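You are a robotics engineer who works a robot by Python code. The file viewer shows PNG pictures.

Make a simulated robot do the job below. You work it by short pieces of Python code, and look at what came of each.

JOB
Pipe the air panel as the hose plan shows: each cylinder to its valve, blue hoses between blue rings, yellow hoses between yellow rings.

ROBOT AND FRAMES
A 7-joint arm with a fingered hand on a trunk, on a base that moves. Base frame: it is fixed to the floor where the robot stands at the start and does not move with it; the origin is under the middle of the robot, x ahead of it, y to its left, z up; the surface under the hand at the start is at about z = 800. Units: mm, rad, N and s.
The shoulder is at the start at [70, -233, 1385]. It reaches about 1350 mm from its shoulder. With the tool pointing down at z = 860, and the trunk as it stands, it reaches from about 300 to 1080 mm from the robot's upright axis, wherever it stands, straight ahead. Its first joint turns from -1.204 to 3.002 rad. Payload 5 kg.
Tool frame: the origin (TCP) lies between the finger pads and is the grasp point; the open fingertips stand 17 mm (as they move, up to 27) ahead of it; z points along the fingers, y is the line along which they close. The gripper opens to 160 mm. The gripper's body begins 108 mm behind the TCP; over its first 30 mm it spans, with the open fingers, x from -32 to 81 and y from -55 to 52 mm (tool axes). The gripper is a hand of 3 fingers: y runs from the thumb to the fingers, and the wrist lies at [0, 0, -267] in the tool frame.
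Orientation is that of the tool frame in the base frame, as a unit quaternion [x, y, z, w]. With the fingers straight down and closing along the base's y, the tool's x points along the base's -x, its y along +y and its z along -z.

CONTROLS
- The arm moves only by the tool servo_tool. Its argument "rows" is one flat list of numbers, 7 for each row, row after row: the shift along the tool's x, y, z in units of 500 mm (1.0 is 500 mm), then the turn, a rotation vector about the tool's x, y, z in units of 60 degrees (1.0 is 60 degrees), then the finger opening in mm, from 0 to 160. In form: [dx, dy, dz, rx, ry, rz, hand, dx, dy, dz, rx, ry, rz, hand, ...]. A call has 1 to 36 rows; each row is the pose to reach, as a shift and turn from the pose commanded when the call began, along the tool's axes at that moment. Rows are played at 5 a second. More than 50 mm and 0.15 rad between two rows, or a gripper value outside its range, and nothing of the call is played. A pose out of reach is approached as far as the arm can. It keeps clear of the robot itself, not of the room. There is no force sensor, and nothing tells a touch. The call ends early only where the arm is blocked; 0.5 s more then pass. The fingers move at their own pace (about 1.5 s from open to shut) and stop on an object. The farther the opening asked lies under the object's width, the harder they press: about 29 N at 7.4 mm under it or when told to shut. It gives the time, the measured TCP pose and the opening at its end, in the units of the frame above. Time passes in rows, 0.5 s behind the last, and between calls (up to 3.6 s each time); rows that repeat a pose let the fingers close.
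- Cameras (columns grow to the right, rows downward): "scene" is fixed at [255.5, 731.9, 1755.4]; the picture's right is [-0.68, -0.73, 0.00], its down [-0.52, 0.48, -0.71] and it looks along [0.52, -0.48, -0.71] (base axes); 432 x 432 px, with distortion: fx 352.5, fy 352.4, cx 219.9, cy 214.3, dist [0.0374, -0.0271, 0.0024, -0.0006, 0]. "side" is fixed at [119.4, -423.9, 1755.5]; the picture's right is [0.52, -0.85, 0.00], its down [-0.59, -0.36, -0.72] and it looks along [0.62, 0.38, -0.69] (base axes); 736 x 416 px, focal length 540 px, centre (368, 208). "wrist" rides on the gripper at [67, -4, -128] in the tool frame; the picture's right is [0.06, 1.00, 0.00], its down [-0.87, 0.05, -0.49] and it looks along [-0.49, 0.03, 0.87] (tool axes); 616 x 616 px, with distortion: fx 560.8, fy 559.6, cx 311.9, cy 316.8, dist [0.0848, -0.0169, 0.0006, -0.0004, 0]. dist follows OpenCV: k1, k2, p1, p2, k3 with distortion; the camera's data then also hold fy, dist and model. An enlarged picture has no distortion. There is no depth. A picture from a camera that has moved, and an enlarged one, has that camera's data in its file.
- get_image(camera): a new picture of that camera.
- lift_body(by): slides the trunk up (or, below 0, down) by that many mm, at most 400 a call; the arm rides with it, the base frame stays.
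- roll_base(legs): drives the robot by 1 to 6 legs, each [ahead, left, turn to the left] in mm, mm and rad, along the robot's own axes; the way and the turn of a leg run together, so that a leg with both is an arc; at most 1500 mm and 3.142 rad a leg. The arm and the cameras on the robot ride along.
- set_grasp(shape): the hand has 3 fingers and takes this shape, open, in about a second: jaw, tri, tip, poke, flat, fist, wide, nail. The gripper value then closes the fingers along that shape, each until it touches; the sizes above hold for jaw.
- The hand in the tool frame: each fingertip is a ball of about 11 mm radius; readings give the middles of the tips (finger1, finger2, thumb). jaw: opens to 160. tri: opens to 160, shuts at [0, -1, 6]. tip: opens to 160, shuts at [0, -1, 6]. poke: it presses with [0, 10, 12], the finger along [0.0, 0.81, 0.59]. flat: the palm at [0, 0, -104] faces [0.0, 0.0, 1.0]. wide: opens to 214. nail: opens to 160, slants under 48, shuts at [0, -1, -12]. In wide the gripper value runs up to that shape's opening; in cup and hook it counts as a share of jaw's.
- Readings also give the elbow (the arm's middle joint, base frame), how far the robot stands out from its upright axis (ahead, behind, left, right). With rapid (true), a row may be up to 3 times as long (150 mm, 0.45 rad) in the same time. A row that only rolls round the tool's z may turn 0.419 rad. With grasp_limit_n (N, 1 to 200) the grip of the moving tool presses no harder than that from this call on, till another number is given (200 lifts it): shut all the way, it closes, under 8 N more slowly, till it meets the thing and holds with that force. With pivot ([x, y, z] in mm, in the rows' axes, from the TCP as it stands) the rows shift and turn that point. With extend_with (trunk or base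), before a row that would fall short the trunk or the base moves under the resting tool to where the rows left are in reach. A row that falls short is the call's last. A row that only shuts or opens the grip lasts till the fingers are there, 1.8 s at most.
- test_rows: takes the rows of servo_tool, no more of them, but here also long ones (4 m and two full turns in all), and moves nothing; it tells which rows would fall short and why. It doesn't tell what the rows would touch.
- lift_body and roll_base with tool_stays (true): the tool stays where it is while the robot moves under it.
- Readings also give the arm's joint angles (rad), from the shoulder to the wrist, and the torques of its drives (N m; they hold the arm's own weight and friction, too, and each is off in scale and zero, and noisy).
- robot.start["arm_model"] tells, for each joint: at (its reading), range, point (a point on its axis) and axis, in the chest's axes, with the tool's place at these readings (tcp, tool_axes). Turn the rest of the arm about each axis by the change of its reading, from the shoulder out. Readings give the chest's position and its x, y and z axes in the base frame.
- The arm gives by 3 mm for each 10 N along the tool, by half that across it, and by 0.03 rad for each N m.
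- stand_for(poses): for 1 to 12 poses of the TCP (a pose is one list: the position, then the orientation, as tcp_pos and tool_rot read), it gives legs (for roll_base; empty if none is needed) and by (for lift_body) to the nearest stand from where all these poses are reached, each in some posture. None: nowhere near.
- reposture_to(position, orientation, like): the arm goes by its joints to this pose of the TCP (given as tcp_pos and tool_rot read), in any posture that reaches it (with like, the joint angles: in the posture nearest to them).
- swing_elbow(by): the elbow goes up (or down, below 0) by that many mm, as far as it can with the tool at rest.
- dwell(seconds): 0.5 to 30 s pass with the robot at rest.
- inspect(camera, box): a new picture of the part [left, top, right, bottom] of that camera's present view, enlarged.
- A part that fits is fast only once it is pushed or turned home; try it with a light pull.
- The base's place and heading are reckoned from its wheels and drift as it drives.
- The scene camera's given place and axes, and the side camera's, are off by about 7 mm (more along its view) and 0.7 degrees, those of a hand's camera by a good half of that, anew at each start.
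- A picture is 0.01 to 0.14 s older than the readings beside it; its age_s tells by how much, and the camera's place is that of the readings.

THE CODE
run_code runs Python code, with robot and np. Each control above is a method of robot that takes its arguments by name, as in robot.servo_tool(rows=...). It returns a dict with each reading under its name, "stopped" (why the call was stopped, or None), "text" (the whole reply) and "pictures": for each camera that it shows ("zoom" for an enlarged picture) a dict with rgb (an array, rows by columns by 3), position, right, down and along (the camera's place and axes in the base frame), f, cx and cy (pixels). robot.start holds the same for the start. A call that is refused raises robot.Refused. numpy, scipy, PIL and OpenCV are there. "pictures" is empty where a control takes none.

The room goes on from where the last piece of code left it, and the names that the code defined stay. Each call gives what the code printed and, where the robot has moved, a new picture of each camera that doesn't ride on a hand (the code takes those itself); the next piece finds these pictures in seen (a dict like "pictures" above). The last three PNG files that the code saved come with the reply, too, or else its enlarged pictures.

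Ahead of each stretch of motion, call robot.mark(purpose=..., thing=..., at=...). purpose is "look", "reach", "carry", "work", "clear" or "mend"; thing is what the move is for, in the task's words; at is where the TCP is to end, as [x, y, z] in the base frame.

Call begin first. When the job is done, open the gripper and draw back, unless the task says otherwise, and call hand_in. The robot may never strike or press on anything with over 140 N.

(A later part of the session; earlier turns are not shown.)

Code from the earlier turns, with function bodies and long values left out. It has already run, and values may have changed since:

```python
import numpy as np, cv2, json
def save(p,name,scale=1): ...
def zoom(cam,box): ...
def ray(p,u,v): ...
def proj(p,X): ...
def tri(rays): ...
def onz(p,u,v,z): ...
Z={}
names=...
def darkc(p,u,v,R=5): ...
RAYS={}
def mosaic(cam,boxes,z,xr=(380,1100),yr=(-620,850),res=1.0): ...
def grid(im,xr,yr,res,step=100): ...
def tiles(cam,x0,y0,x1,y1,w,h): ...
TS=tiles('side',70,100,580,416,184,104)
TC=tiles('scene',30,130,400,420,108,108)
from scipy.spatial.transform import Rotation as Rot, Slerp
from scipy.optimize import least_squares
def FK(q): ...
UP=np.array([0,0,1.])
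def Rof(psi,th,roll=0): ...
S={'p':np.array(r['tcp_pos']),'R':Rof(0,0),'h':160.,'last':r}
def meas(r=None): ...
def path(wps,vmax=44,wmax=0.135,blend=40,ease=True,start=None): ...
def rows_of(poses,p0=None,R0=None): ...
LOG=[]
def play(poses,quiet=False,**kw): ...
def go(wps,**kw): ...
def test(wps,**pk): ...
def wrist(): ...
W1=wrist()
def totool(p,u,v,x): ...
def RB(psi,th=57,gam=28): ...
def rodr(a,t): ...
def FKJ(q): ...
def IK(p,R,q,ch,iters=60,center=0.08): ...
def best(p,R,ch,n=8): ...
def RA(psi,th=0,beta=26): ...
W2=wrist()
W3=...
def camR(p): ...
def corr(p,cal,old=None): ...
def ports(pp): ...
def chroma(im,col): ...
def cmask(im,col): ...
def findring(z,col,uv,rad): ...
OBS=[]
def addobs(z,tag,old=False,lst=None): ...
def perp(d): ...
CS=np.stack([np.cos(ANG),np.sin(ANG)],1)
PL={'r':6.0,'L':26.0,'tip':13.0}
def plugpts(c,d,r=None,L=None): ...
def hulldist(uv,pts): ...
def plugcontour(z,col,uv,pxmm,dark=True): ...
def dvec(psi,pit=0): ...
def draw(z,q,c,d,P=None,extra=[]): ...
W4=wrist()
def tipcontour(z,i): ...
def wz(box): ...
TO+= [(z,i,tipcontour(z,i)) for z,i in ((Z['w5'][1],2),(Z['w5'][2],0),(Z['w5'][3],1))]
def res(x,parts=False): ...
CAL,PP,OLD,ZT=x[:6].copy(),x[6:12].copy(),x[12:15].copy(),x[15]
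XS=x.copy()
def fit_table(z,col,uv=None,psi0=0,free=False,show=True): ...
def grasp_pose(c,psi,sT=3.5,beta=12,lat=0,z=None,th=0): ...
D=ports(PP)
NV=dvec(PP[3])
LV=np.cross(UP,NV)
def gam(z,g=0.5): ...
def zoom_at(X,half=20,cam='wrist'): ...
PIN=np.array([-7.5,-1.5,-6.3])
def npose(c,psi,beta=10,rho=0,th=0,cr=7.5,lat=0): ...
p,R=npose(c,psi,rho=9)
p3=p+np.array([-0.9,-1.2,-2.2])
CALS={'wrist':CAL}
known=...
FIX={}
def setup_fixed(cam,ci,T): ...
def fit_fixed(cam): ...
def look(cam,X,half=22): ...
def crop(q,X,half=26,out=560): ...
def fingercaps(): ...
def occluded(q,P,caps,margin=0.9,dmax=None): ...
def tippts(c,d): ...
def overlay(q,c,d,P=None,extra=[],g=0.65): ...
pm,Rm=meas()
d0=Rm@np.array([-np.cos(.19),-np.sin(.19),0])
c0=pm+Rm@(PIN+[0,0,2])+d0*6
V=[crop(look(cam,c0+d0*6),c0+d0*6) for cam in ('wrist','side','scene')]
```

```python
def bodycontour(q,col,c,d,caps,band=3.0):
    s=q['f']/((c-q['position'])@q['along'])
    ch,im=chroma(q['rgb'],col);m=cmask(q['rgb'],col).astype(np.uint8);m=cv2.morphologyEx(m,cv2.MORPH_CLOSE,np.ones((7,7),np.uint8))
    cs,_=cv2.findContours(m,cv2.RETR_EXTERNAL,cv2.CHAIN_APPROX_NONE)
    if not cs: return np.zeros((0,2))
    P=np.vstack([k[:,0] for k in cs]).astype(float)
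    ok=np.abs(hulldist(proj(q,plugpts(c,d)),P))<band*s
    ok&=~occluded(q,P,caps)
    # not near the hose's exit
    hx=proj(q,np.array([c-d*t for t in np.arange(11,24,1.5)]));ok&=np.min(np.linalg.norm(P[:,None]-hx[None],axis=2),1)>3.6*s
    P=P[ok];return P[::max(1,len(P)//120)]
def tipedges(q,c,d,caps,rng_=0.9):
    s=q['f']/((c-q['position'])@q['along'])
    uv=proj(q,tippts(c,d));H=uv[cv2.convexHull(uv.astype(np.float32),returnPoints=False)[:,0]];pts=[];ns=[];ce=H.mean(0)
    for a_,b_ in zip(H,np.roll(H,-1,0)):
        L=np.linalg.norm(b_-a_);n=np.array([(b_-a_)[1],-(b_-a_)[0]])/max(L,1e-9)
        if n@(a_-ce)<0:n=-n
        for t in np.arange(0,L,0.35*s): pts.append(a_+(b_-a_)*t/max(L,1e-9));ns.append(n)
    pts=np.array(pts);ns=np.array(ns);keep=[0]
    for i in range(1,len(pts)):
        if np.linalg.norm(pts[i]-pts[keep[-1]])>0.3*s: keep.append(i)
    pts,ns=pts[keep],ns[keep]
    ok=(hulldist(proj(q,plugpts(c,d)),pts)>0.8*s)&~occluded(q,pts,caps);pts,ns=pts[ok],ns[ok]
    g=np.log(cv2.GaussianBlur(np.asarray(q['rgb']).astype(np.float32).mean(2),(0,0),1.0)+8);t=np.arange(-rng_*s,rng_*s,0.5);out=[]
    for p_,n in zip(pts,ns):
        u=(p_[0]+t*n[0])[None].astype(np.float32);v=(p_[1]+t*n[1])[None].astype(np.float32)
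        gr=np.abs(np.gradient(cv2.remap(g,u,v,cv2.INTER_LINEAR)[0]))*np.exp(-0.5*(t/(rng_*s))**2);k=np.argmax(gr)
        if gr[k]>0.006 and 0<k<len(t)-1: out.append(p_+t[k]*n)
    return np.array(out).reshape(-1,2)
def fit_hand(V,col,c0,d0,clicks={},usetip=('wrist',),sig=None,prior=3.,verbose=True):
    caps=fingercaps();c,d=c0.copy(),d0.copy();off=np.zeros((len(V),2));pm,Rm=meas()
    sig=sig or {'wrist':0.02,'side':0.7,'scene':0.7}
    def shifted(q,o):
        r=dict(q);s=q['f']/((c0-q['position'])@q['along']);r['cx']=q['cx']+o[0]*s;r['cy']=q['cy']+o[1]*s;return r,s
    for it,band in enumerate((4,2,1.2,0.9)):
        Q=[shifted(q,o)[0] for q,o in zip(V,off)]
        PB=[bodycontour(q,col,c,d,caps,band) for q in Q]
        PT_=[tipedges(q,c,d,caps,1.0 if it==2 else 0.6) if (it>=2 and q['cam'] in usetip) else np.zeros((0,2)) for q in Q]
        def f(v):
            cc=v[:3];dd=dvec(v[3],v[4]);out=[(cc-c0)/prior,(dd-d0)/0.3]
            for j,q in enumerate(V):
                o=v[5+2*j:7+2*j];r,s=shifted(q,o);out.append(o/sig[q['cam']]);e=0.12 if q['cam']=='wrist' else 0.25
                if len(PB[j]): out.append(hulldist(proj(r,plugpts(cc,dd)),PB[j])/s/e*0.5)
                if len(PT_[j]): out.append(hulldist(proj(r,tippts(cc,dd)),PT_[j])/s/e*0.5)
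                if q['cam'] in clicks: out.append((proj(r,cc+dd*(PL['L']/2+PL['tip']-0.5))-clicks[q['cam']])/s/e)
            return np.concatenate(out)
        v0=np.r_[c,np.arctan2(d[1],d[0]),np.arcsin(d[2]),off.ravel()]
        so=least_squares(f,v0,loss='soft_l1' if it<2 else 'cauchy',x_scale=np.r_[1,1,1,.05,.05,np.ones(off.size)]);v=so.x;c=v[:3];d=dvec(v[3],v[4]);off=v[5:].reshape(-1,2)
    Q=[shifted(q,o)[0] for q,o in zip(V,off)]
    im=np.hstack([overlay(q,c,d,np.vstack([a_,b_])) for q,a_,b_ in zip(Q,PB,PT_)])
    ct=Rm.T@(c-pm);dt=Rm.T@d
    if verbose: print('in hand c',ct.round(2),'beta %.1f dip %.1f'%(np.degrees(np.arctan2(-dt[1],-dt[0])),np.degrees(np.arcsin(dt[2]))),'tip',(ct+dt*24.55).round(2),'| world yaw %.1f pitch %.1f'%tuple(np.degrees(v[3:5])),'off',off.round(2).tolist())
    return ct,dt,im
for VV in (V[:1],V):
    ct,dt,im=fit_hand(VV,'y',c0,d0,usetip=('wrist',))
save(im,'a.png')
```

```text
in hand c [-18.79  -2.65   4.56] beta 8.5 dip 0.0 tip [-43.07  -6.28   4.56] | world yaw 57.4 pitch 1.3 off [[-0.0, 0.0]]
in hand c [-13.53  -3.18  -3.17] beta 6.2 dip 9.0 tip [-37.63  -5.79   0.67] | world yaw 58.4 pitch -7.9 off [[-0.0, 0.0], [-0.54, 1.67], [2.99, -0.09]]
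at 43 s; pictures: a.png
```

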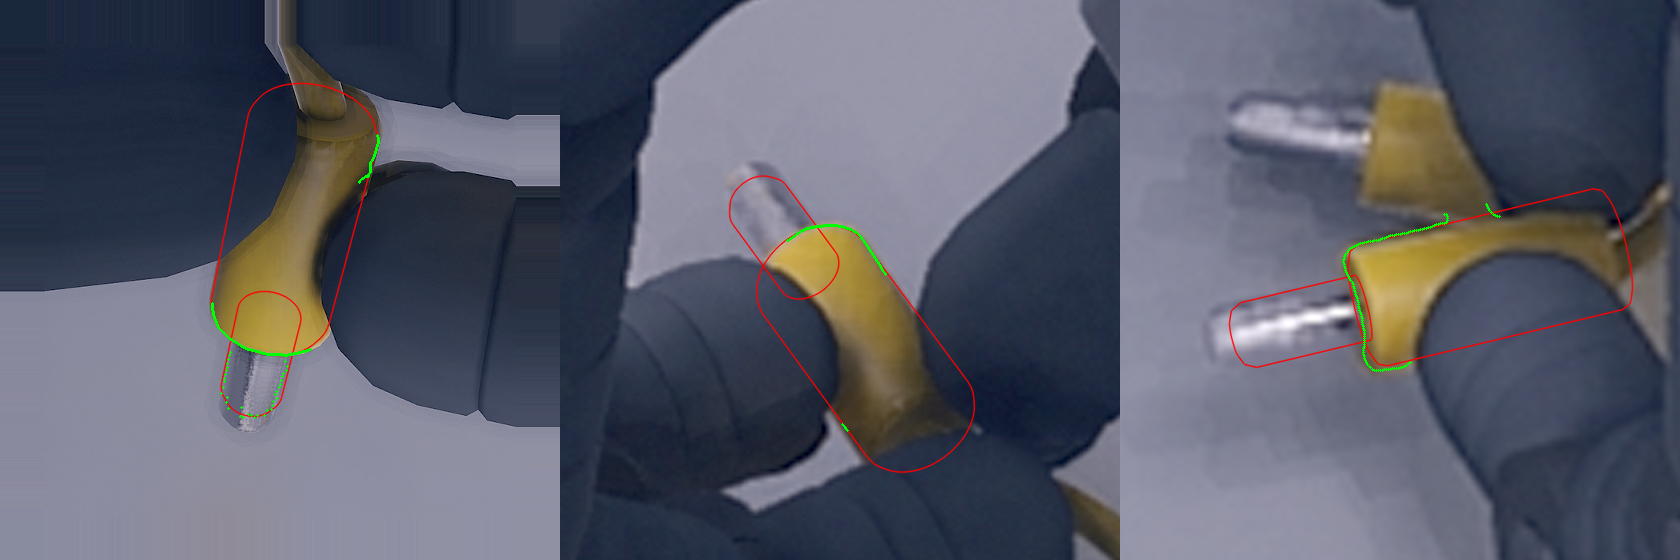

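```python
PL['tip']=13.25
def bodycontour(q,col,c,d,caps,band=3.0):
    s=q['f']/((c-q['position'])@q['along'])
    m=cmask(q['rgb'],col).astype(np.uint8);m=cv2.morphologyEx(m,cv2.MORPH_CLOSE,np.ones((7,7),np.uint8))
    cs,_=cv2.findContours(m,cv2.RETR_EXTERNAL,cv2.CHAIN_APPROX_NONE)
    if not cs: return np.zeros((0,2))
    P=np.vstack([k[:,0] for k in cs]).astype(float)
    ok=np.abs(hulldist(proj(q,plugpts(c,d)),P))<band*s
    if q['cam']=='wrist':
        g=cv2.GaussianBlur(np.asarray(q['rgb']).astype(np.float32).max(2),(0,0),1.5);dk=((g<52)&(m==0)).astype(np.uint8)
        dk=cv2.morphologyEx(dk,cv2.MORPH_OPEN,np.ones((7,7),np.uint8));k=int(1.0*s)*2+1
        dk=cv2.dilate(dk,cv2.getStructuringElement(cv2.MORPH_ELLIPSE,(k,k)));ok&=dk[P[:,1].astype(int),P[:,0].astype(int)]==0
        ok&=~occluded(q,P,caps,margin=-1.2)
    else: ok&=~occluded(q,P,caps,margin=0.5)
    hx=proj(q,np.array([c-d*t for t in np.arange(11,24,1.5)]));ok&=np.min(np.linalg.norm(P[:,None]-hx[None],axis=2),1)>3.6*s
    P=P[ok];return P[::max(1,len(P)//120)]
def fit_hand(V,col,c0,d0,clicks={},usetip=('wrist',),sig=None,prior=3.,zc=None,verbose=True):
    caps=fingercaps();c,d=c0.copy(),d0.copy();off=np.zeros((len(V),2));pm,Rm=meas()
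    sig=sig or {'wrist':0.02,'side':0.7,'scene':0.7}
    def shifted(q,o):
        r=dict(q);s=q['f']/((c0-q['position'])@q['along']);r['cx']=q['cx']+o[0]*s;r['cy']=q['cy']+o[1]*s;return r,s
    for it,band in enumerate((3,1.5,1.0,0.7,0.7)):
        Q=[shifted(q,o)[0] for q,o in zip(V,off)]
        PB=[bodycontour(q,col,c,d,caps,band) for q in Q]
        PT_=[tipedges(q,c,d,caps,0.9 if it==2 else 0.5) if (it>=2 and q['cam'] in usetip) else np.zeros((0,2)) for q in Q]
        def f(v):
            cc=v[:3];dd=dvec(v[3],v[4]);out=[(cc-c0)/prior,(dd-d0)/0.2]
            if zc is not None:
                ct=Rm.T@(cc-pm);dt=Rm.T@dd;out.append([((ct+dt*(-7.5-ct[0])/dt[0])[2]-zc[0])/zc[1]])
            for j,q in enumerate(V):
                o=v[5+2*j:7+2*j];r,s=shifted(q,o);out.append(o/sig[q['cam']]);e=0.12 if q['cam']=='wrist' else 0.3
                rob=lambda r_:np.sign(r_)*np.sqrt(np.log1p(r_**2)) if it>=2 else np.sign(r_)*np.sqrt(2*(np.sqrt(1+r_**2)-1))
                if len(PB[j]): out.append(rob(hulldist(proj(r,plugpts(cc,dd)),PB[j])/s/e)*min(1,np.sqrt(25/len(PB[j]))))
                if len(PT_[j]): out.append(rob(hulldist(proj(r,tippts(cc,dd)),PT_[j])/s/e)*min(1,np.sqrt(15/len(PT_[j]))))
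                if q['cam'] in clicks: out.append(hulldist(proj(r,tippts(cc,dd)),np.array(clicks[q['cam']],float))/s/e*1.5)
            return np.concatenate(out)
        v0=np.r_[c,np.arctan2(d[1],d[0]),np.arcsin(d[2]),off.ravel()]
        so=least_squares(f,v0,x_scale=np.r_[1,1,1,.05,.05,np.ones(off.size)]);v=so.x;c=v[:3];d=dvec(v[3],v[4]);off=v[5:].reshape(-1,2)
    Q=[shifted(q,o)[0] for q,o in zip(V,off)]
    im=np.hstack([overlay(q,c,d,np.vstack([a_,b_])) for q,a_,b_ in zip(Q,PB,PT_)])
    ct=Rm.T@(c-pm);dt=Rm.T@d
    if verbose: print('in hand c',ct.round(2),'beta %.1f dip %.1f'%(np.degrees(np.arctan2(-dt[1],-dt[0])),np.degrees(np.arcsin(dt[2]))),'tip',(ct+dt*25.5).round(2),'z@pinch %.1f'%(ct+dt*(-7.5-ct[0])/dt[0])[2],'| world yaw %.1f pitch %.1f'%tuple(np.degrees(v[3:5])),'off',off.round(2).tolist())
    return ct,dt,im
c1=pm+Rm@ct;d1=Rm@dt
clk={'wrist':[(243,432),(221,405),(283,400)],'side':[(183,165),(169,190),(207,168)],'scene':[(87,340),(103,364),(100,313)]}
ct1,dt1,im1=fit_hand(V[:1],'y',c1,d1,clicks=clk,zc=(-3.5,0.5))
ct,dt,im=fit_hand(V,'y',c1,d1,clicks=clk,usetip=('wrist',))
save(im,'a.png');save(im1,'b.png',1.5)
```

```text
in hand c [-13.27  -3.01  -2.92] beta 6.3 dip 4.4 tip [-38.54  -5.79  -0.98] z@pinch -3.4 | world yaw 59.0 pitch -3.3 off [[0.0, -0.0]]
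in hand c [-12.69  -3.06  -3.82] beta 6.1 dip 5.3 tip [-37.93  -5.77  -1.47] z@pinch -4.3 | world yaw 59.0 pitch -4.2 off [[-0.0, 0.0], [-0.59, 1.84], [1.33, 0.91]]
at 43 s; pictures: a.png, b.png
```

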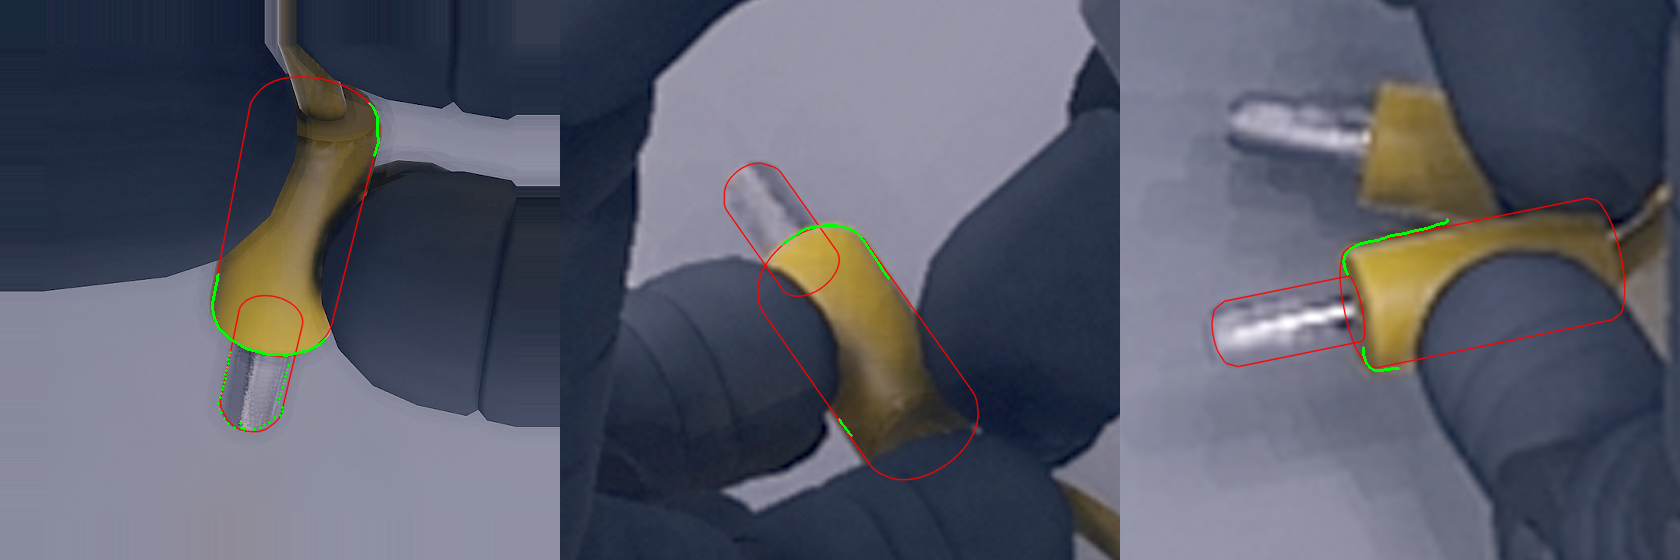

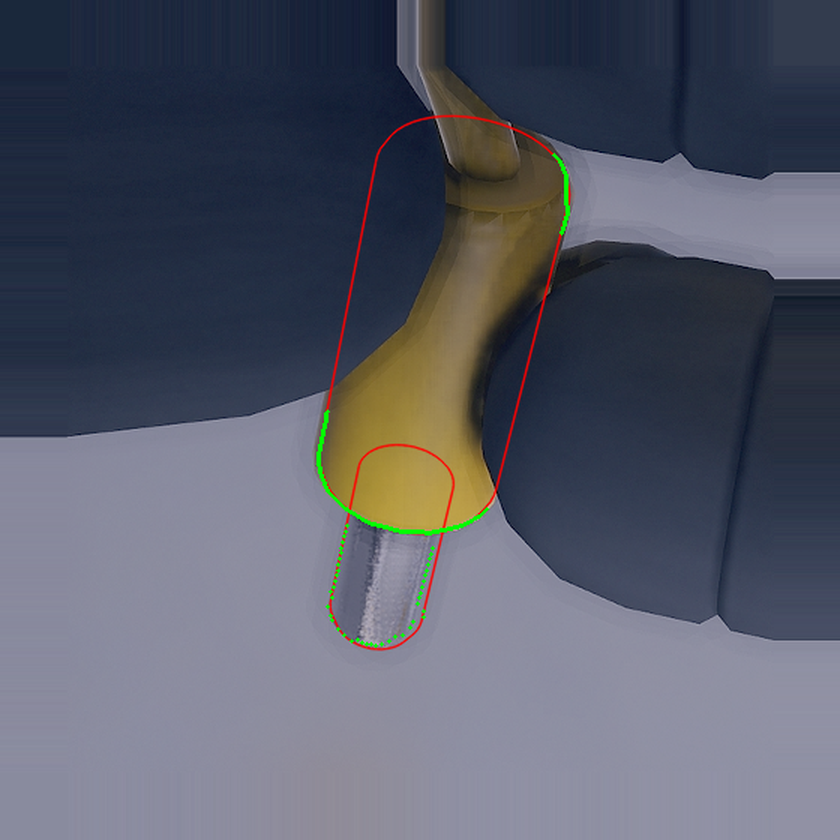

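```python
def onface(q,u,v,back=0):
    o,d=ray(q,u,v);X0=PP[:3]+NV*back;X=o+d*((X0-o)@NV)/(d@NV);return X
def pc(X): 
    X=np.asarray(X)-PP[:3];return np.stack([X@NV,X@LV,X@UP],-1)
q2=corr(W2,CAL)
for n,uv in dict(pb0=(148,451),pb1=(314,470),pt0=(134,531),pt1=(312,548),v5t=(246,393),v5t2=(313,402),v5b=(263,254),v5b2=(321,264)).items(): print(n,pc(onface(q2,*uv)).round(1))
qs=corr(Z['s_all'],CALS['side']);qc=corr(Z['c_all'],CALS['scene'])
for n,a_,b_ in (('knob top CODE',(324,151),(243,159)),('plate top right',(610,236),(401,58)),('plate top left',(120,27),(29,221))):
    X,e=tri([ray(qs,*a_),ray(qc,*b_)]);print(n,pc(X).round(1),np.round(e,1))
def ins_pose(port,ct,dt,gap,pitch=0,roll=0,yaw=0,off=(0,0)):
    """hand pose that puts the plug tip gap mm before the port (off: left, up); pitch>0: plug nose up"""
    d=dvec(PP[3]+np.radians(yaw),np.radians(pitch));l,u=perp(d)
    lt=np.array([0,1.,0]);lt-=dt*(lt@dt);lt/=np.linalg.norm(lt)
    R=Rot.from_rotvec(d*np.radians(roll)).as_matrix()@np.stack([d,l,u],1)@np.stack([dt,lt,np.cross(dt,lt)],1).T
    tip=np.array(port)-NV*gap+LV*off[0]+UP*off[1]
    return tip-R@(ct+dt*25.5),R
pI,RI=ins_pose(D['FORMy'],ct,dt,25)
wp=[(S['p']+[10,15,50],S['R'],0),(pI-NV*35+[0,-15,-10],RI,0),(pI,RI,0)]
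t=test(wp)
if 'fall short' not in t['text']:
    go(wp,vmax=35,grasp_limit_n=14)
    W5=wrist();save(gam(W5,.7),'w.png',1.3)
    save(gam(zoom('scene',[160,130,260,230]),.7),'c.png',2)
```

```text
pb0 [  -0.  -163.8  122.1]
pb1 [ -0.  -77.4 122.2]
pt0 [  -0.  -163.   159.3]
pt1 [ -0.  -77.5 160.7]
v5t [  -0.  -118.    83.7]
v5t2 [  0.  -78.9  83.2]
v5b [  -0.  -115.6  -15.9]
v5b2 [  0.  -75.8 -17.8]
knob top CODE [ 17.4   0.6 177.4] [0.3 0.3]
plate top right [  36.3 -309.3  209.9] [0.6 0.6]
plate top left [ 37.4 308.7 209.2] [2.1 2.1]
every row is in reach
fingertips at the last pose, as now bent (base frame): [[893.0, 191.0, 991.0], [923.0, 198.0, 992.0], [909.0, 172.0, 993.0]]
t 45.7 rows 13 tcp [909.3 186.2 979.4] err [-0.2 -0.2 -0.6] [0.0012 0.0028 0.0002] w 0.0 stopped None
  q [1.499, 0.499, -1.778, 1.588, -1.286, -0.154, 1.07] tips [[14.8, 3.3, -12.9], [-14.7, 11.7, -10.2], [-0.2, -13.0, -12.8]]
at 47 s; pictures: scene, side, w.png, c.png
```

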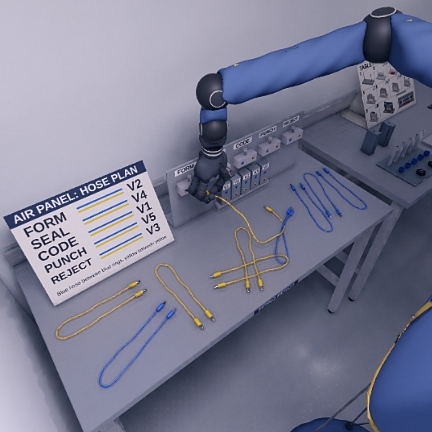

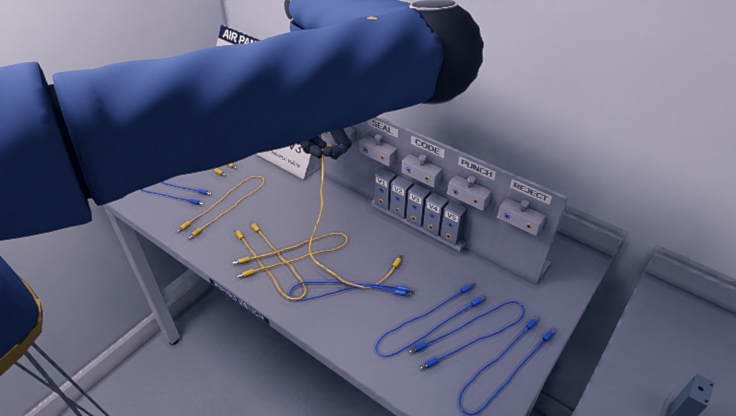

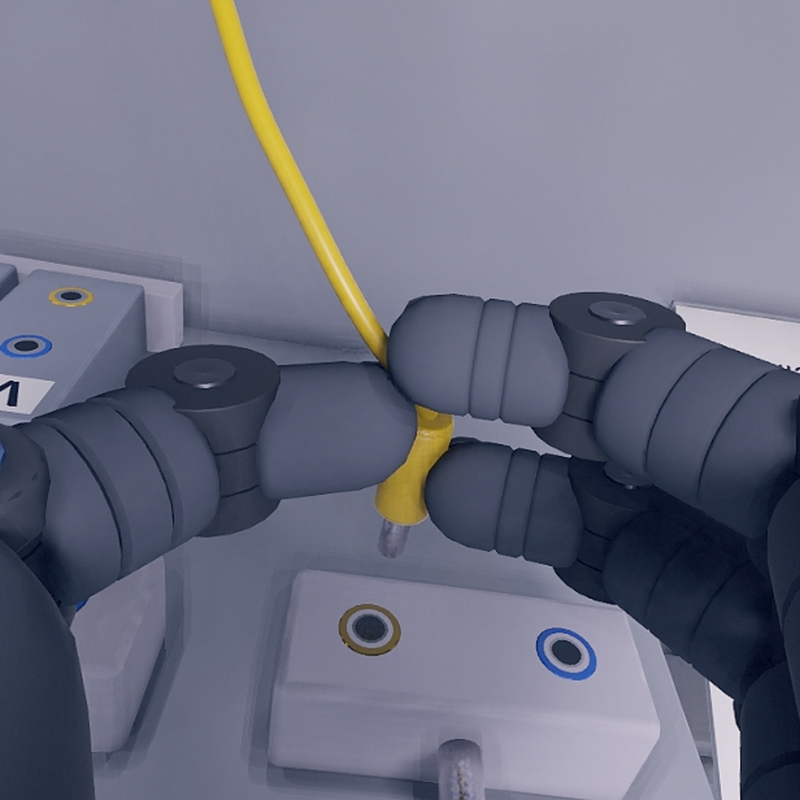

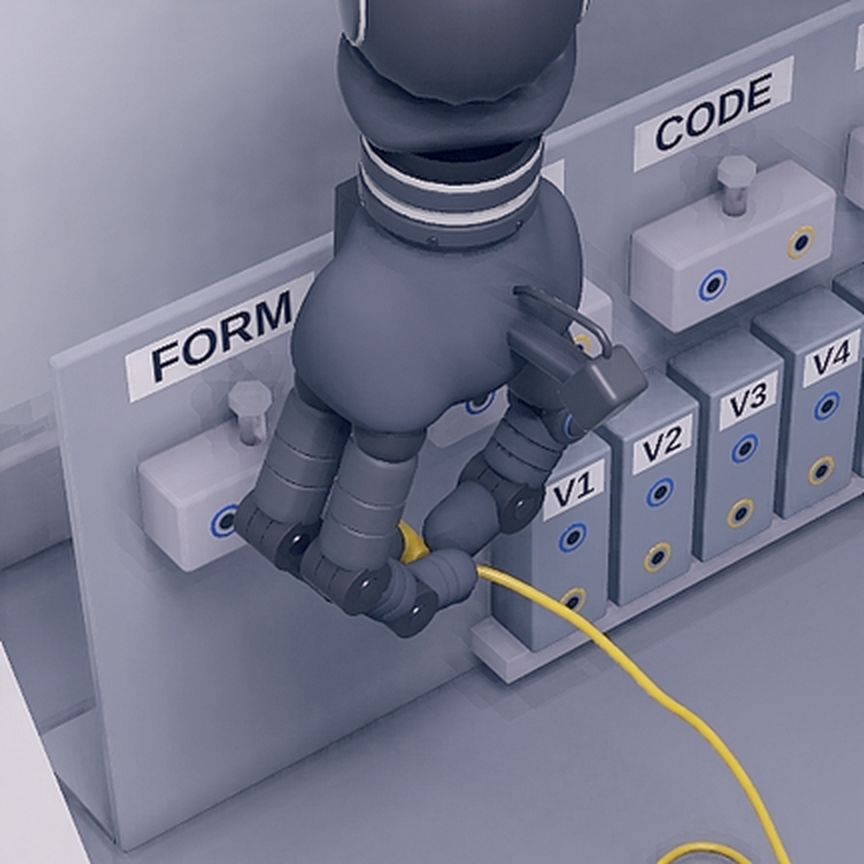

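```python
def see_ports(tag,maxn=6,near=None):
    full=wrist();q=corr(full,CAL);lst=[];D=ports(PP);caps=fingercaps()
    cand=[]
    for n,X in D.items():
        if (X-q['position'])@q['along']<50: continue
        uv=proj(q,X)
        if not(12<uv[0]<604 and 12<uv[1]<604): continue
        cand.append((np.linalg.norm(X-full['tcp'][0]),n,uv))
    for dist,n,uv in sorted(cand)[:10]:
        if len({o['name'] for o in lst})>=maxn: break
        if n in {o['name'] for o in lst}: continue
        u,v=np.clip(uv,51.5,616-51.5);z=zoom('wrist',[u-51.5,v-51.5,u+51.5,v+51.5]);tmp=[];addobs(z,tag,lst=tmp)
        lst+=[o for o in tmp if o['name'] not in {k['name'] for k in lst}]
    for o in lst:
        qq=corr(o['cam'],CAL);X=D[o['name']];hit=onface(qq,*o['uv'])
        print('  ',o['name'],'seen minus model on face (left,up):',(pc(hit)-pc(X))[1:].round(2))
    return lst
L5=see_ports('w5');OBS+=L5
pm,Rm=meas();c0=pm+Rm@ct;d0=Rm@dt
V=[crop(look('wrist',c0+d0*8,half=26),c0+d0*8,half=26,out=700)]
ct1,dt1,im=fit_hand(V,'y',c0,d0,zc=(-4.2,0.3));save(im,'a.png')
save(gam(zoom('side',[280,215,440,320]),.7),'b.png',1.5)
```

```text
FORMy seen minus model on face (left,up): [-0.97 -1.24]
   FORMb seen minus model on face (left,up): [-0.39 -1.24]
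   V1b seen minus model on face (left,up): [-1.04 -1.62]
   V1y seen minus model on face (left,up): [-0.84 -1.74]
in hand c [-11.21  -2.17  -3.72] beta 7.8 dip 6.3 tip [-36.32  -5.61  -0.93] z@pinch -4.1 | world yaw -6.8 pitch -1.2 off [[0.0, -0.0]]
at 47 s; pictures: a.png, b.png
```

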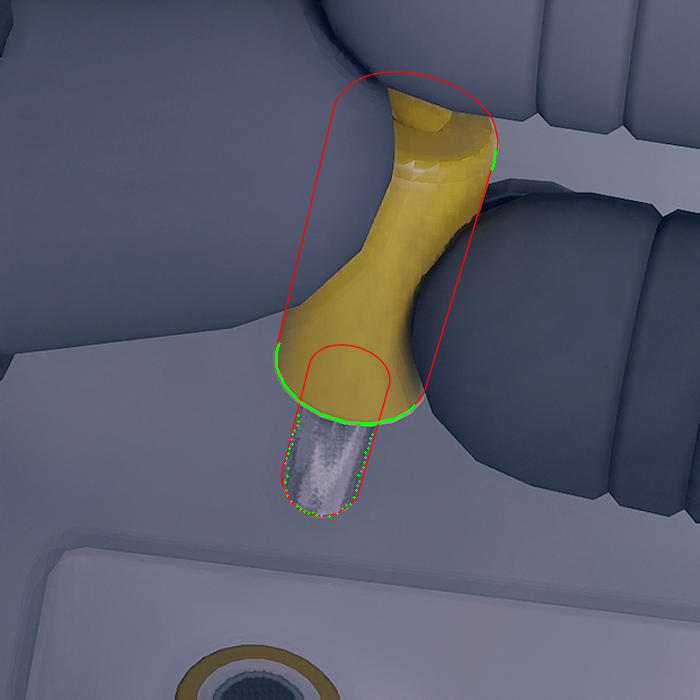

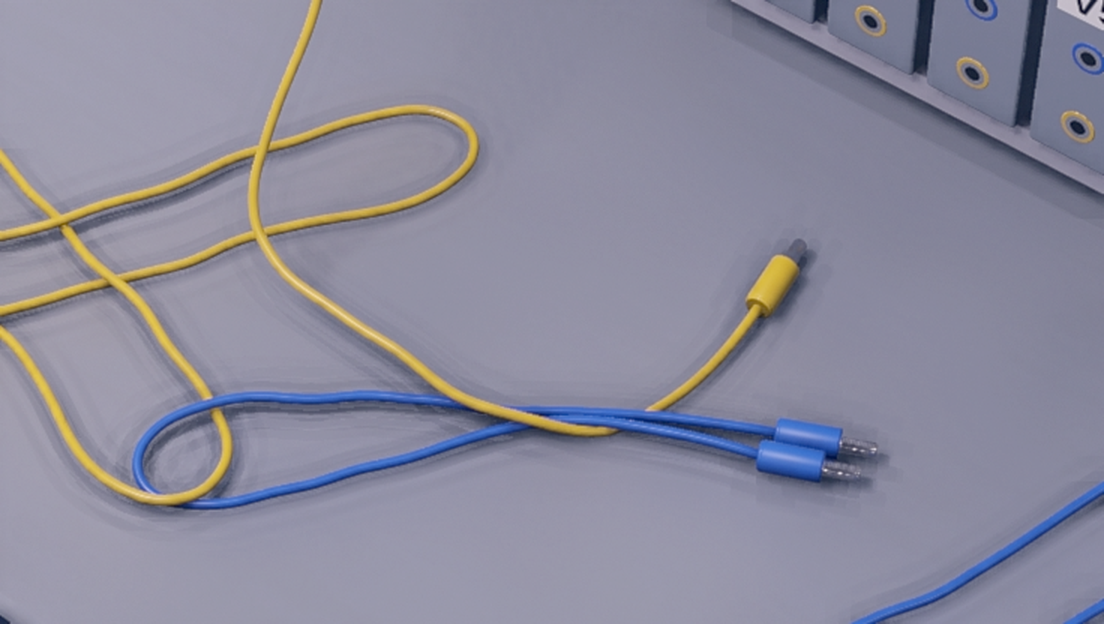

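```python
ZP=(800.6,0.4)
def recal(verbose=True):
    global CAL,PP,OLD,ZT,XS,D,NV,LV
    sol=least_squares(res,XS,x_scale='jac',loss='soft_l1',f_scale=1.5);XS=x=sol.x;sd=np.sqrt(np.diag(np.linalg.inv(sol.jac.T@sol.jac)))
    CAL,PP,OLD,ZT=x[:6].copy(),x[6:12].copy(),x[12:15].copy(),x[15];CALS['wrist']=CAL;D=ports(PP);NV=dvec(PP[3]);LV=np.cross(UP,NV)
    if verbose:
        for n,sl in (('cal',slice(0,6)),('pp',slice(6,12)),('zt r L rb',slice(15,19))): print(n,x[sl].round(4),'    sd',sd[sl].round(3))
        print({k:round(float(np.sqrt(np.mean(np.square(v)))),2) for k,v in res(x,True).items() if k.startswith('ring')})
recal()
def rings_delta(L,target):
    """shift of the port that explains the rings seen from here (3-D, with a prior)"""
    def f(v):
        out=[v/0.6]
        for o in L:
            q=corr(o['cam'],CAL);X=D[o['name']]+v;dist=np.linalg.norm(D[o['name']]-D[target])
            out.append((proj(q,X)-o['uv'])*((X-q['position'])@q['along'])/q['f']/(0.05+dist*0.002))
        return np.concatenate(out)
    return least_squares(f,np.zeros(3)).x
dl=rings_delta(L5,'FORMy');print('port shift',dl.round(2))
def inhand(col,ct,dt,zc=(-4.2,0.3),cams=('wrist',),**kw):
    pm,Rm=meas();c0=pm+Rm@ct;d0=Rm@dt
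    V=[crop(look(cam,c0+d0*9,half=27),c0+d0*9,half=27,out=700) for cam in cams]
    a,b,im=fit_hand(V,col,c0,d0,zc=zc,**kw);return a,b,im,V
ct,dt,im,V=inhand('y',ct1,dt1)
def rel(port,ct,dt):
    pm,Rm=meas();tip=pm+Rm@(ct+dt*25.5);d=Rm@dt;e=tip-port
    print('tip vs port: depth %.1f left %.2f up %.2f | yaw %.1f pitch %.1f'%(e@NV,e@LV,e@UP,np.degrees(np.arctan2(d@LV,d@NV)),np.degrees(np.arcsin(d[2]))));return np.array([e@NV,e@LV,e@UP])
port=D['FORMy']+dl;rel(port,ct,dt)
def bias():
    pm,Rm=meas();return S['p']-pm,S['R']@Rm.T
bp,bR=bias()
pI,RI=ins_pose(port,ct,dt,3)
go([(pI+bp,RI,0)],vmax=10)
L6=see_ports('w6',maxn=3);dl=rings_delta(L6,'FORMy');port=D['FORMy']+dl;print(dl)
ct,dt,im,V=inhand('y',ct,dt);rel(port,ct,dt);save(im,'a.png')
pm,Rm=meas();c0=pm+Rm@ct;d0=Rm@dt
save(np.hstack([overlay(crop(look(cam,port,half=35),port,half=35),c0,d0,extra=[port]) for cam in ('side','scene')]),'b.png')
```

```text
cal [-4.3892 -2.758   0.9328  0.0025 -0.0014 -0.0038]     sd [0.353 0.413 0.381 0.001 0.001 0.001]
pp [951.8269 -36.0828 847.735   -0.0893  37.8699 137.4708]     sd [0.302 0.328 0.511 0.002 0.259 0.279]
zt r L rb [800.2685   5.7479  24.3974  10.5658]     sd [0.439 0.05  0.194 0.303]
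{'ringw0': 0.79, 'ringw1': 0.24, 'ringw2': 0.38, 'ringw3': 0.52, 'ringw5': 0.97}
port shift [ 0.12 -0.7  -0.48]
in hand c [-11.65  -1.87  -3.67] beta 7.8 dip 6.3 tip [-36.76  -5.3   -0.89] z@pinch -4.1 | world yaw -6.8 pitch -1.2 off [[0.0, -0.0]]
tip vs port: depth -25.5 left 0.86 up -1.15 | yaw -1.7 pitch -1.2
t 48.0 rows 4 tcp [931.8 182.6 979.6] err [ 0.1  0.2 -0.8] [-0.0006  0.0022  0.0004] w 0.0 stopped None
  q [1.501, 0.49, -1.78, 1.539, -1.269, -0.154, 1.0] tips [[14.8, 3.3, -12.9], [-14.7, 11.7, -10.2], [-0.2, -13.0, -12.8]]
   V1y seen minus model on face (left,up): [1.   0.69]
[ 0.3167932   0.47267736 -0.07047298]
in hand c [-12.04  -0.71  -3.71] beta 8.0 dip 5.3 tip [-37.19  -4.24  -1.36] z@pinch -4.1 | world yaw -5.3 pitch 0.9 off [[0.0, -0.0]]
tip vs port: depth -2.7 left 0.30 up -0.17 | yaw -0.2 pitch 0.9
at 48 s; pictures: scene, side, a.png, b.png
```

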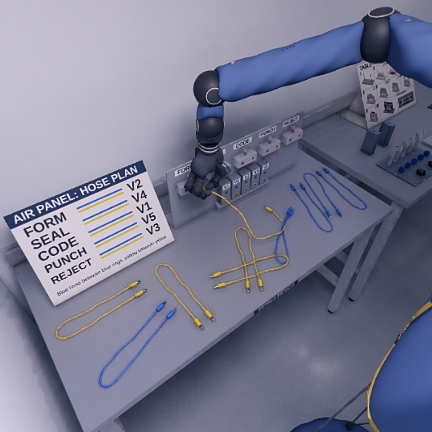

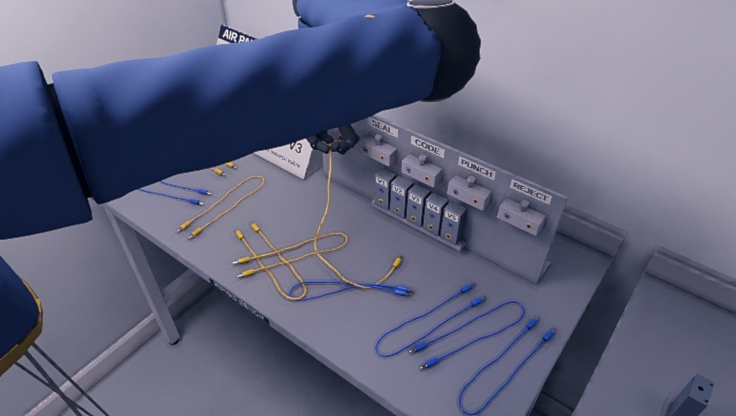

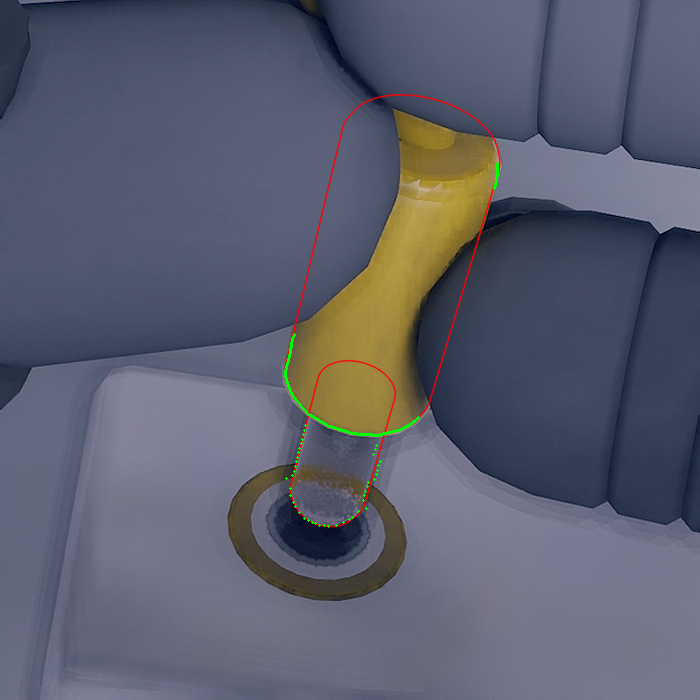

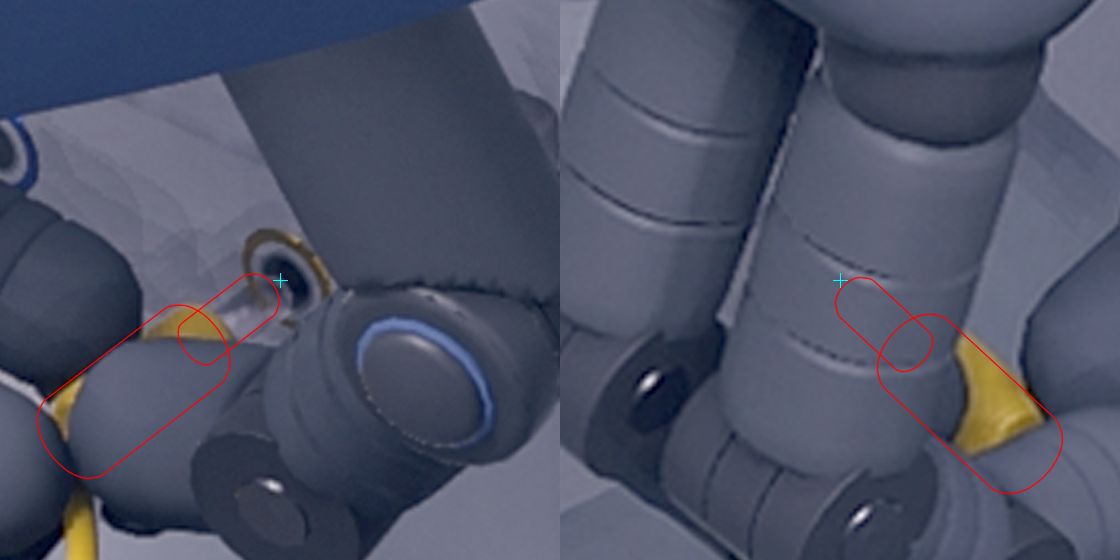

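```python
p0_=robot.start['pictures']['wrist'];pm0=np.array(robot.start['tcp_pos']);Rm0=Rot.from_quat(robot.start['tool_rot']).as_matrix()
MR=Rm0.T@camR(p0_);MP=Rm0.T@(p0_['position']-pm0);print(MP,MR.T.round(4))
def tool_of(p):
    R=camR(p)@MR.T;return np.array(p['position'])-R@MP,R
def meas(r=None):
    if r is not None: return np.array(r['tcp_pos'],float),Rot.from_quat(r['tool_rot']).as_matrix()
    if S.get('mfor') is not S['last']:
        S['m']=tool_of(robot.get_image(camera='wrist')['pictures']['wrist']);S['mfor']=S['last']
    return S['m']
def wrist():
    p=robot.get_image(camera='wrist')['pictures']['wrist'];p['tcp']=tool_of(p);return p
for nm,z in (('W1',W1),('W3',W3),('W4',W4),('w5',Z['w5'][0]),('W5',W5)):
    a,b=tool_of(z);print(nm,(a-z['tcp'][0]).round(2),Rot.from_matrix(b@z['tcp'][1].T).as_rotvec().round(4))
print(meas()[0],meas(S['last'])[0])
for z,i,P in TO: z['tcp']=tool_of(z)
OBS+=L6;recal()
ct,dt,im,V=inhand('y',ct,dt)
robot.mark(purpose='work',thing='push the yellow plug into FORM',at=(S['p']+NV*16).round().tolist())
pS=S['p'].copy();RS=S['R'].copy()
play([(pS+NV*k,RS,0) for k in (3,6,9)]);print(S['last']['joint torques'],LOG[-2]['joint torques'])
ct2,dt2,im,V=inhand('y',ct,dt,usetip=());rel(port,ct2,dt2);save(im,'a.png')
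```

```text
[  66.95726634   -3.3        -128.56634273] [[ 0.0634  0.998   0.0002]
 [-0.8686  0.0553 -0.4924]
 [-0.4915  0.031   0.8704]]
W1 [-0.56  0.91 -0.34] [-0.      0.0001 -0.0027]
W3 [ 0.49  1.08 -1.07] [-0.0032  0.0003  0.0022]
W4 [ 0.13  0.73 -0.59] [-0.0016  0.0013 -0.0021]
w5 [1.68 1.88 1.34] [ 0.0003 -0.0006 -0.0007]
W5 [-0.54 -0.76  0.35] [ 0.0002 -0.0022 -0.0025]
[931.36274561 183.15686431 980.23031963] [931.8 182.6 979.6]
cal [-4.914  -1.4346  0.3545  0.0036 -0.001  -0.0029]     sd [0.346 0.385 0.359 0.001 0.001 0.001]
pp [952.3896 -36.3061 848.5926  -0.0893  37.9261 137.6631]     sd [0.29  0.307 0.491 0.001 0.251 0.27 ]
zt r L rb [800.2135   5.7769  24.505   10.7867]     sd [0.456 0.05  0.194 0.256]
{'ringw0': 0.39, 'ringw1': 0.26, 'ringw2': 0.33, 'ringw3': 0.21, 'ringw5': 1.19, 'ringw6': 1.28}
in hand c [-13.65  -1.66  -3.49] beta 7.9 dip 5.4 tip [-38.8   -5.13  -1.1 ] z@pinch -4.1 | world yaw -5.3 pitch 0.8 off [[-0.0, -0.0]]
t 49.0 rows 3 tcp [938.  182.2 980.5] err [-2.7  0.6  0.1] [-0.0005  0.0002  0.0004] w 0.0 stopped None
  q [1.499, 0.485, -1.778, 1.518, -1.267, -0.148, 0.986] tips [[14.8, 3.3, -12.9], [-14.7, 11.7, -10.2], [-0.2, -13.0, -12.8]]
[44.81, 1.0, 29.08, -2.12, 0.9, -1.12, -0.31] [41.22, 1.03, 27.58, 0.82, 0.28, -0.23, -0.03]
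in hand c [-13.74  -1.68  -3.52] beta 8.5 dip 5.7 tip [-38.83  -5.44  -0.98] z@pinch -4.2 | world yaw -6.1 pitch 0.5 off [[0.0, -0.0]]
tip vs port: depth 6.8 left -0.03 up 0.88 | yaw -0.9 pitch 0.5
at 49 s; pictures: scene, side, a.png
```

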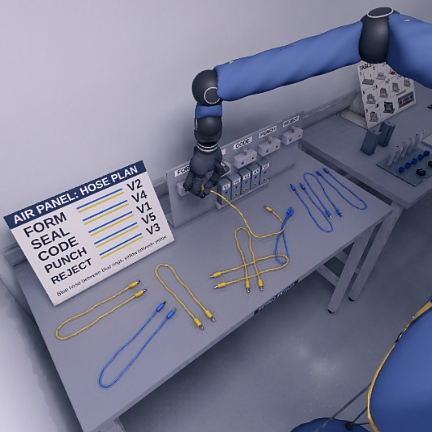

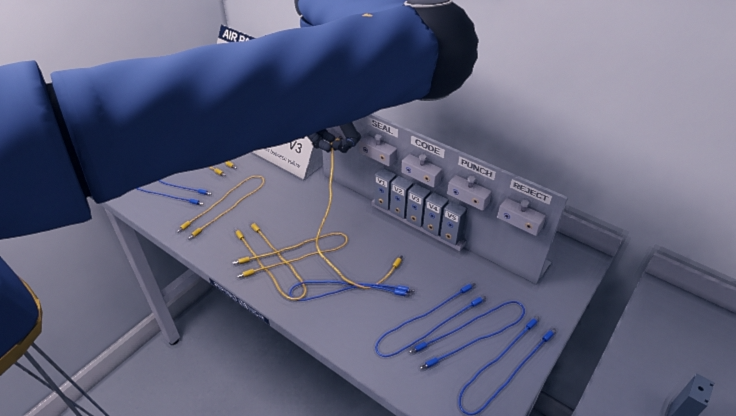

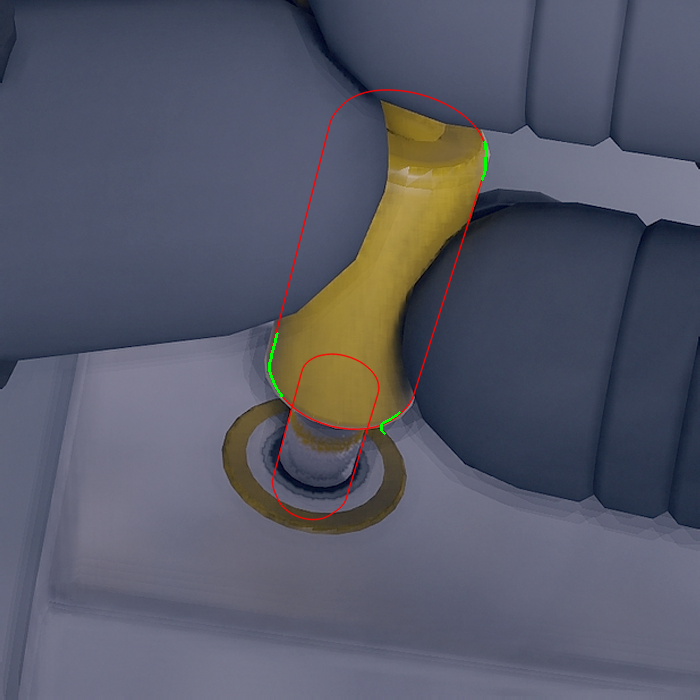

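```python
play([(pS+NV*k,RS,0) for k in (12,15,18,20)]);print(S['last']['joint torques'])
ct2,dt2,im,V=inhand('y',ct,dt,usetip=());rel(port,ct2,dt2);save(np.hstack([im,gam(V[0],.65)]),'a.png')
pm,Rm=meas();c0=pm+Rm@ct2;d0=Rm@dt2
save(np.hstack([gam(crop(look(cam,port,half=35),port,half=35),.7) for cam in ('side','scene')]),'b.png')
```

```text
t 50.3 rows 4 tcp [949.3 180.2 979.9] err [-2.4 -0.4 -0.5] [-0.0005  0.0002  0.0004] w 0.0 stopped None
  q [1.499, 0.475, -1.778, 1.487, -1.265, -0.14, 0.962] tips [[14.8, 3.3, -12.9], [-14.7, 11.7, -10.2], [-0.2, -13.0, -12.8]]
[45.61, 2.09, 29.19, -4.65, 1.59, -2.81, -0.04]
in hand c [-12.6   -1.43  -4.03] beta 12.4 dip 2.0 tip [-37.49  -6.91  -3.13] z@pinch -4.2 | world yaw -9.9 pitch 4.1 off [[0.0, 0.0]]
tip vs port: depth 14.8 left -2.50 up 2.47 | yaw -4.8 pitch 4.1
at 50 s; pictures: scene, side, a.png, b.png
```

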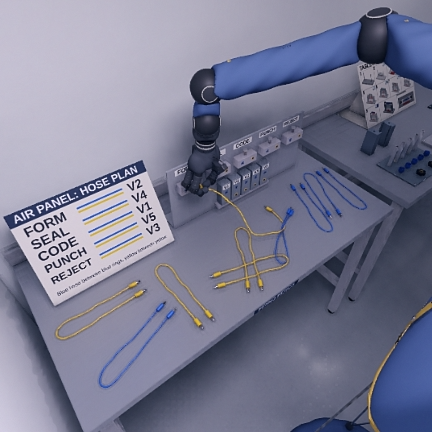

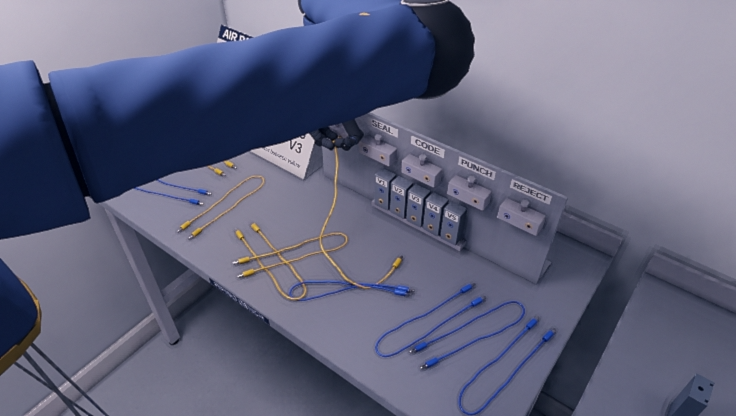

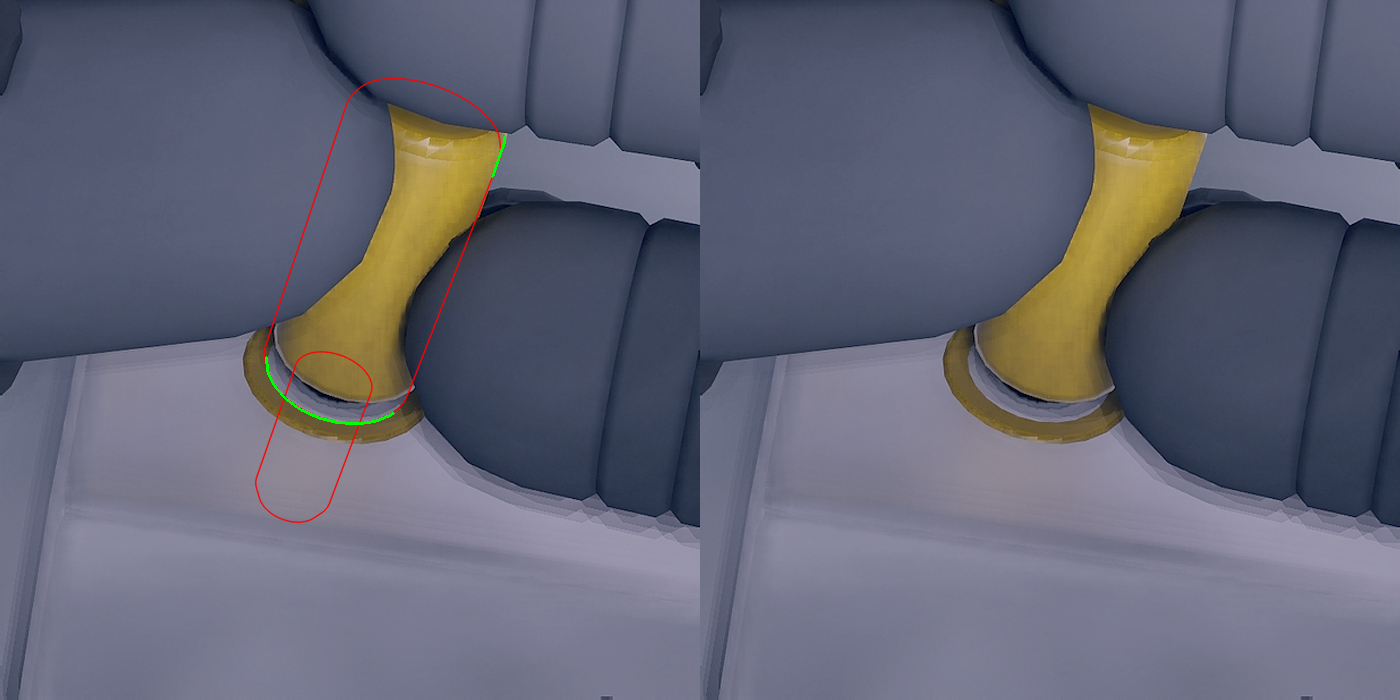

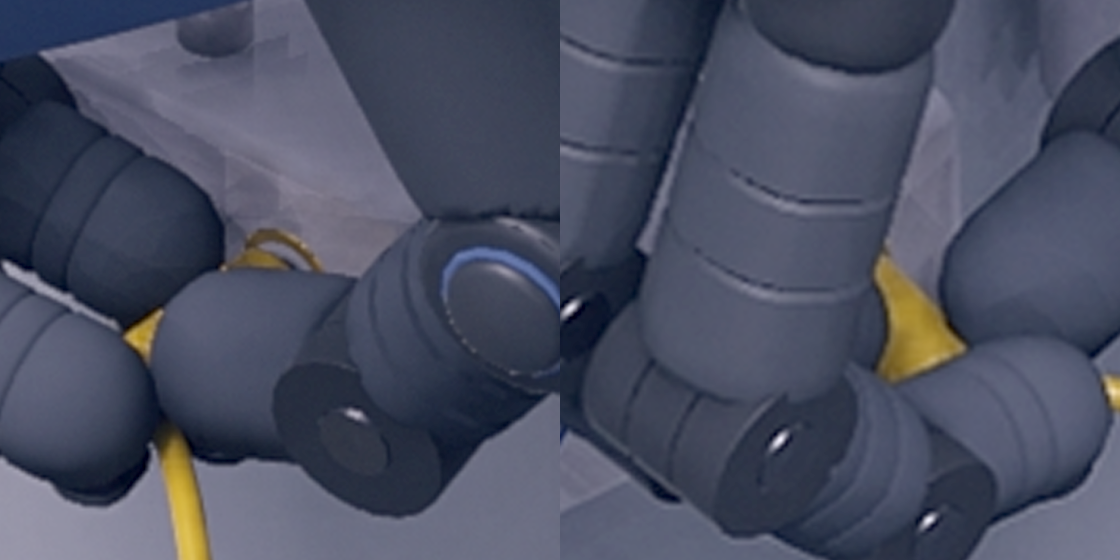

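```python
play([(pS+NV*k,RS,0) for k in (17.5,15,13)],grasp_limit_n=2);print(S['last']['joint torques'])
def view(port,half=27,out=600,cam='wrist',g=.65,back=10):
    return gam(crop(look(cam,port-NV*back,half=half),port-NV*back,half=half,out=out),g)
i1=view(port)
play([(pS+NV*k,RS,0) for k in (13,13,16,19,21)],grasp_limit_n=200);print(S['last']['joint torques'])
i2=view(port);save(np.hstack([i1,i2]),'a.png')
```

```text
t 51.3 rows 3 tcp [946.8 181.9 982.6] err [2.1 0.6 2.2] [-0.0024 -0.0018 -0.0017] w 0.0 stopped None
  q [1.499, 0.482, -1.775, 1.503, -1.269, -0.147, 0.976] tips [[14.9, 3.1, -12.6], [-14.5, 12.3, -10.1], [-1.1, -13.2, -11.9]]
[41.88, 0.3, 27.15, 1.19, 0.12, 0.41, -0.3]
t 52.7 rows 5 tcp [948.4 180.7 982.3] err [-4.3  0.1  1.9] [-0.0026  0.0022  0.0003] w 0.0 stopped None
  q [1.497, 0.475, -1.775, 1.485, -1.269, -0.14, 0.962] tips [[14.6, 1.9, -12.3], [-14.8, 11.8, -12.4], [0.2, -11.5, -12.8]]
[44.74, 2.82, 29.48, -4.71, 1.84, -2.99, 0.03]
at 53 s; pictures: scene, side, a.png
```

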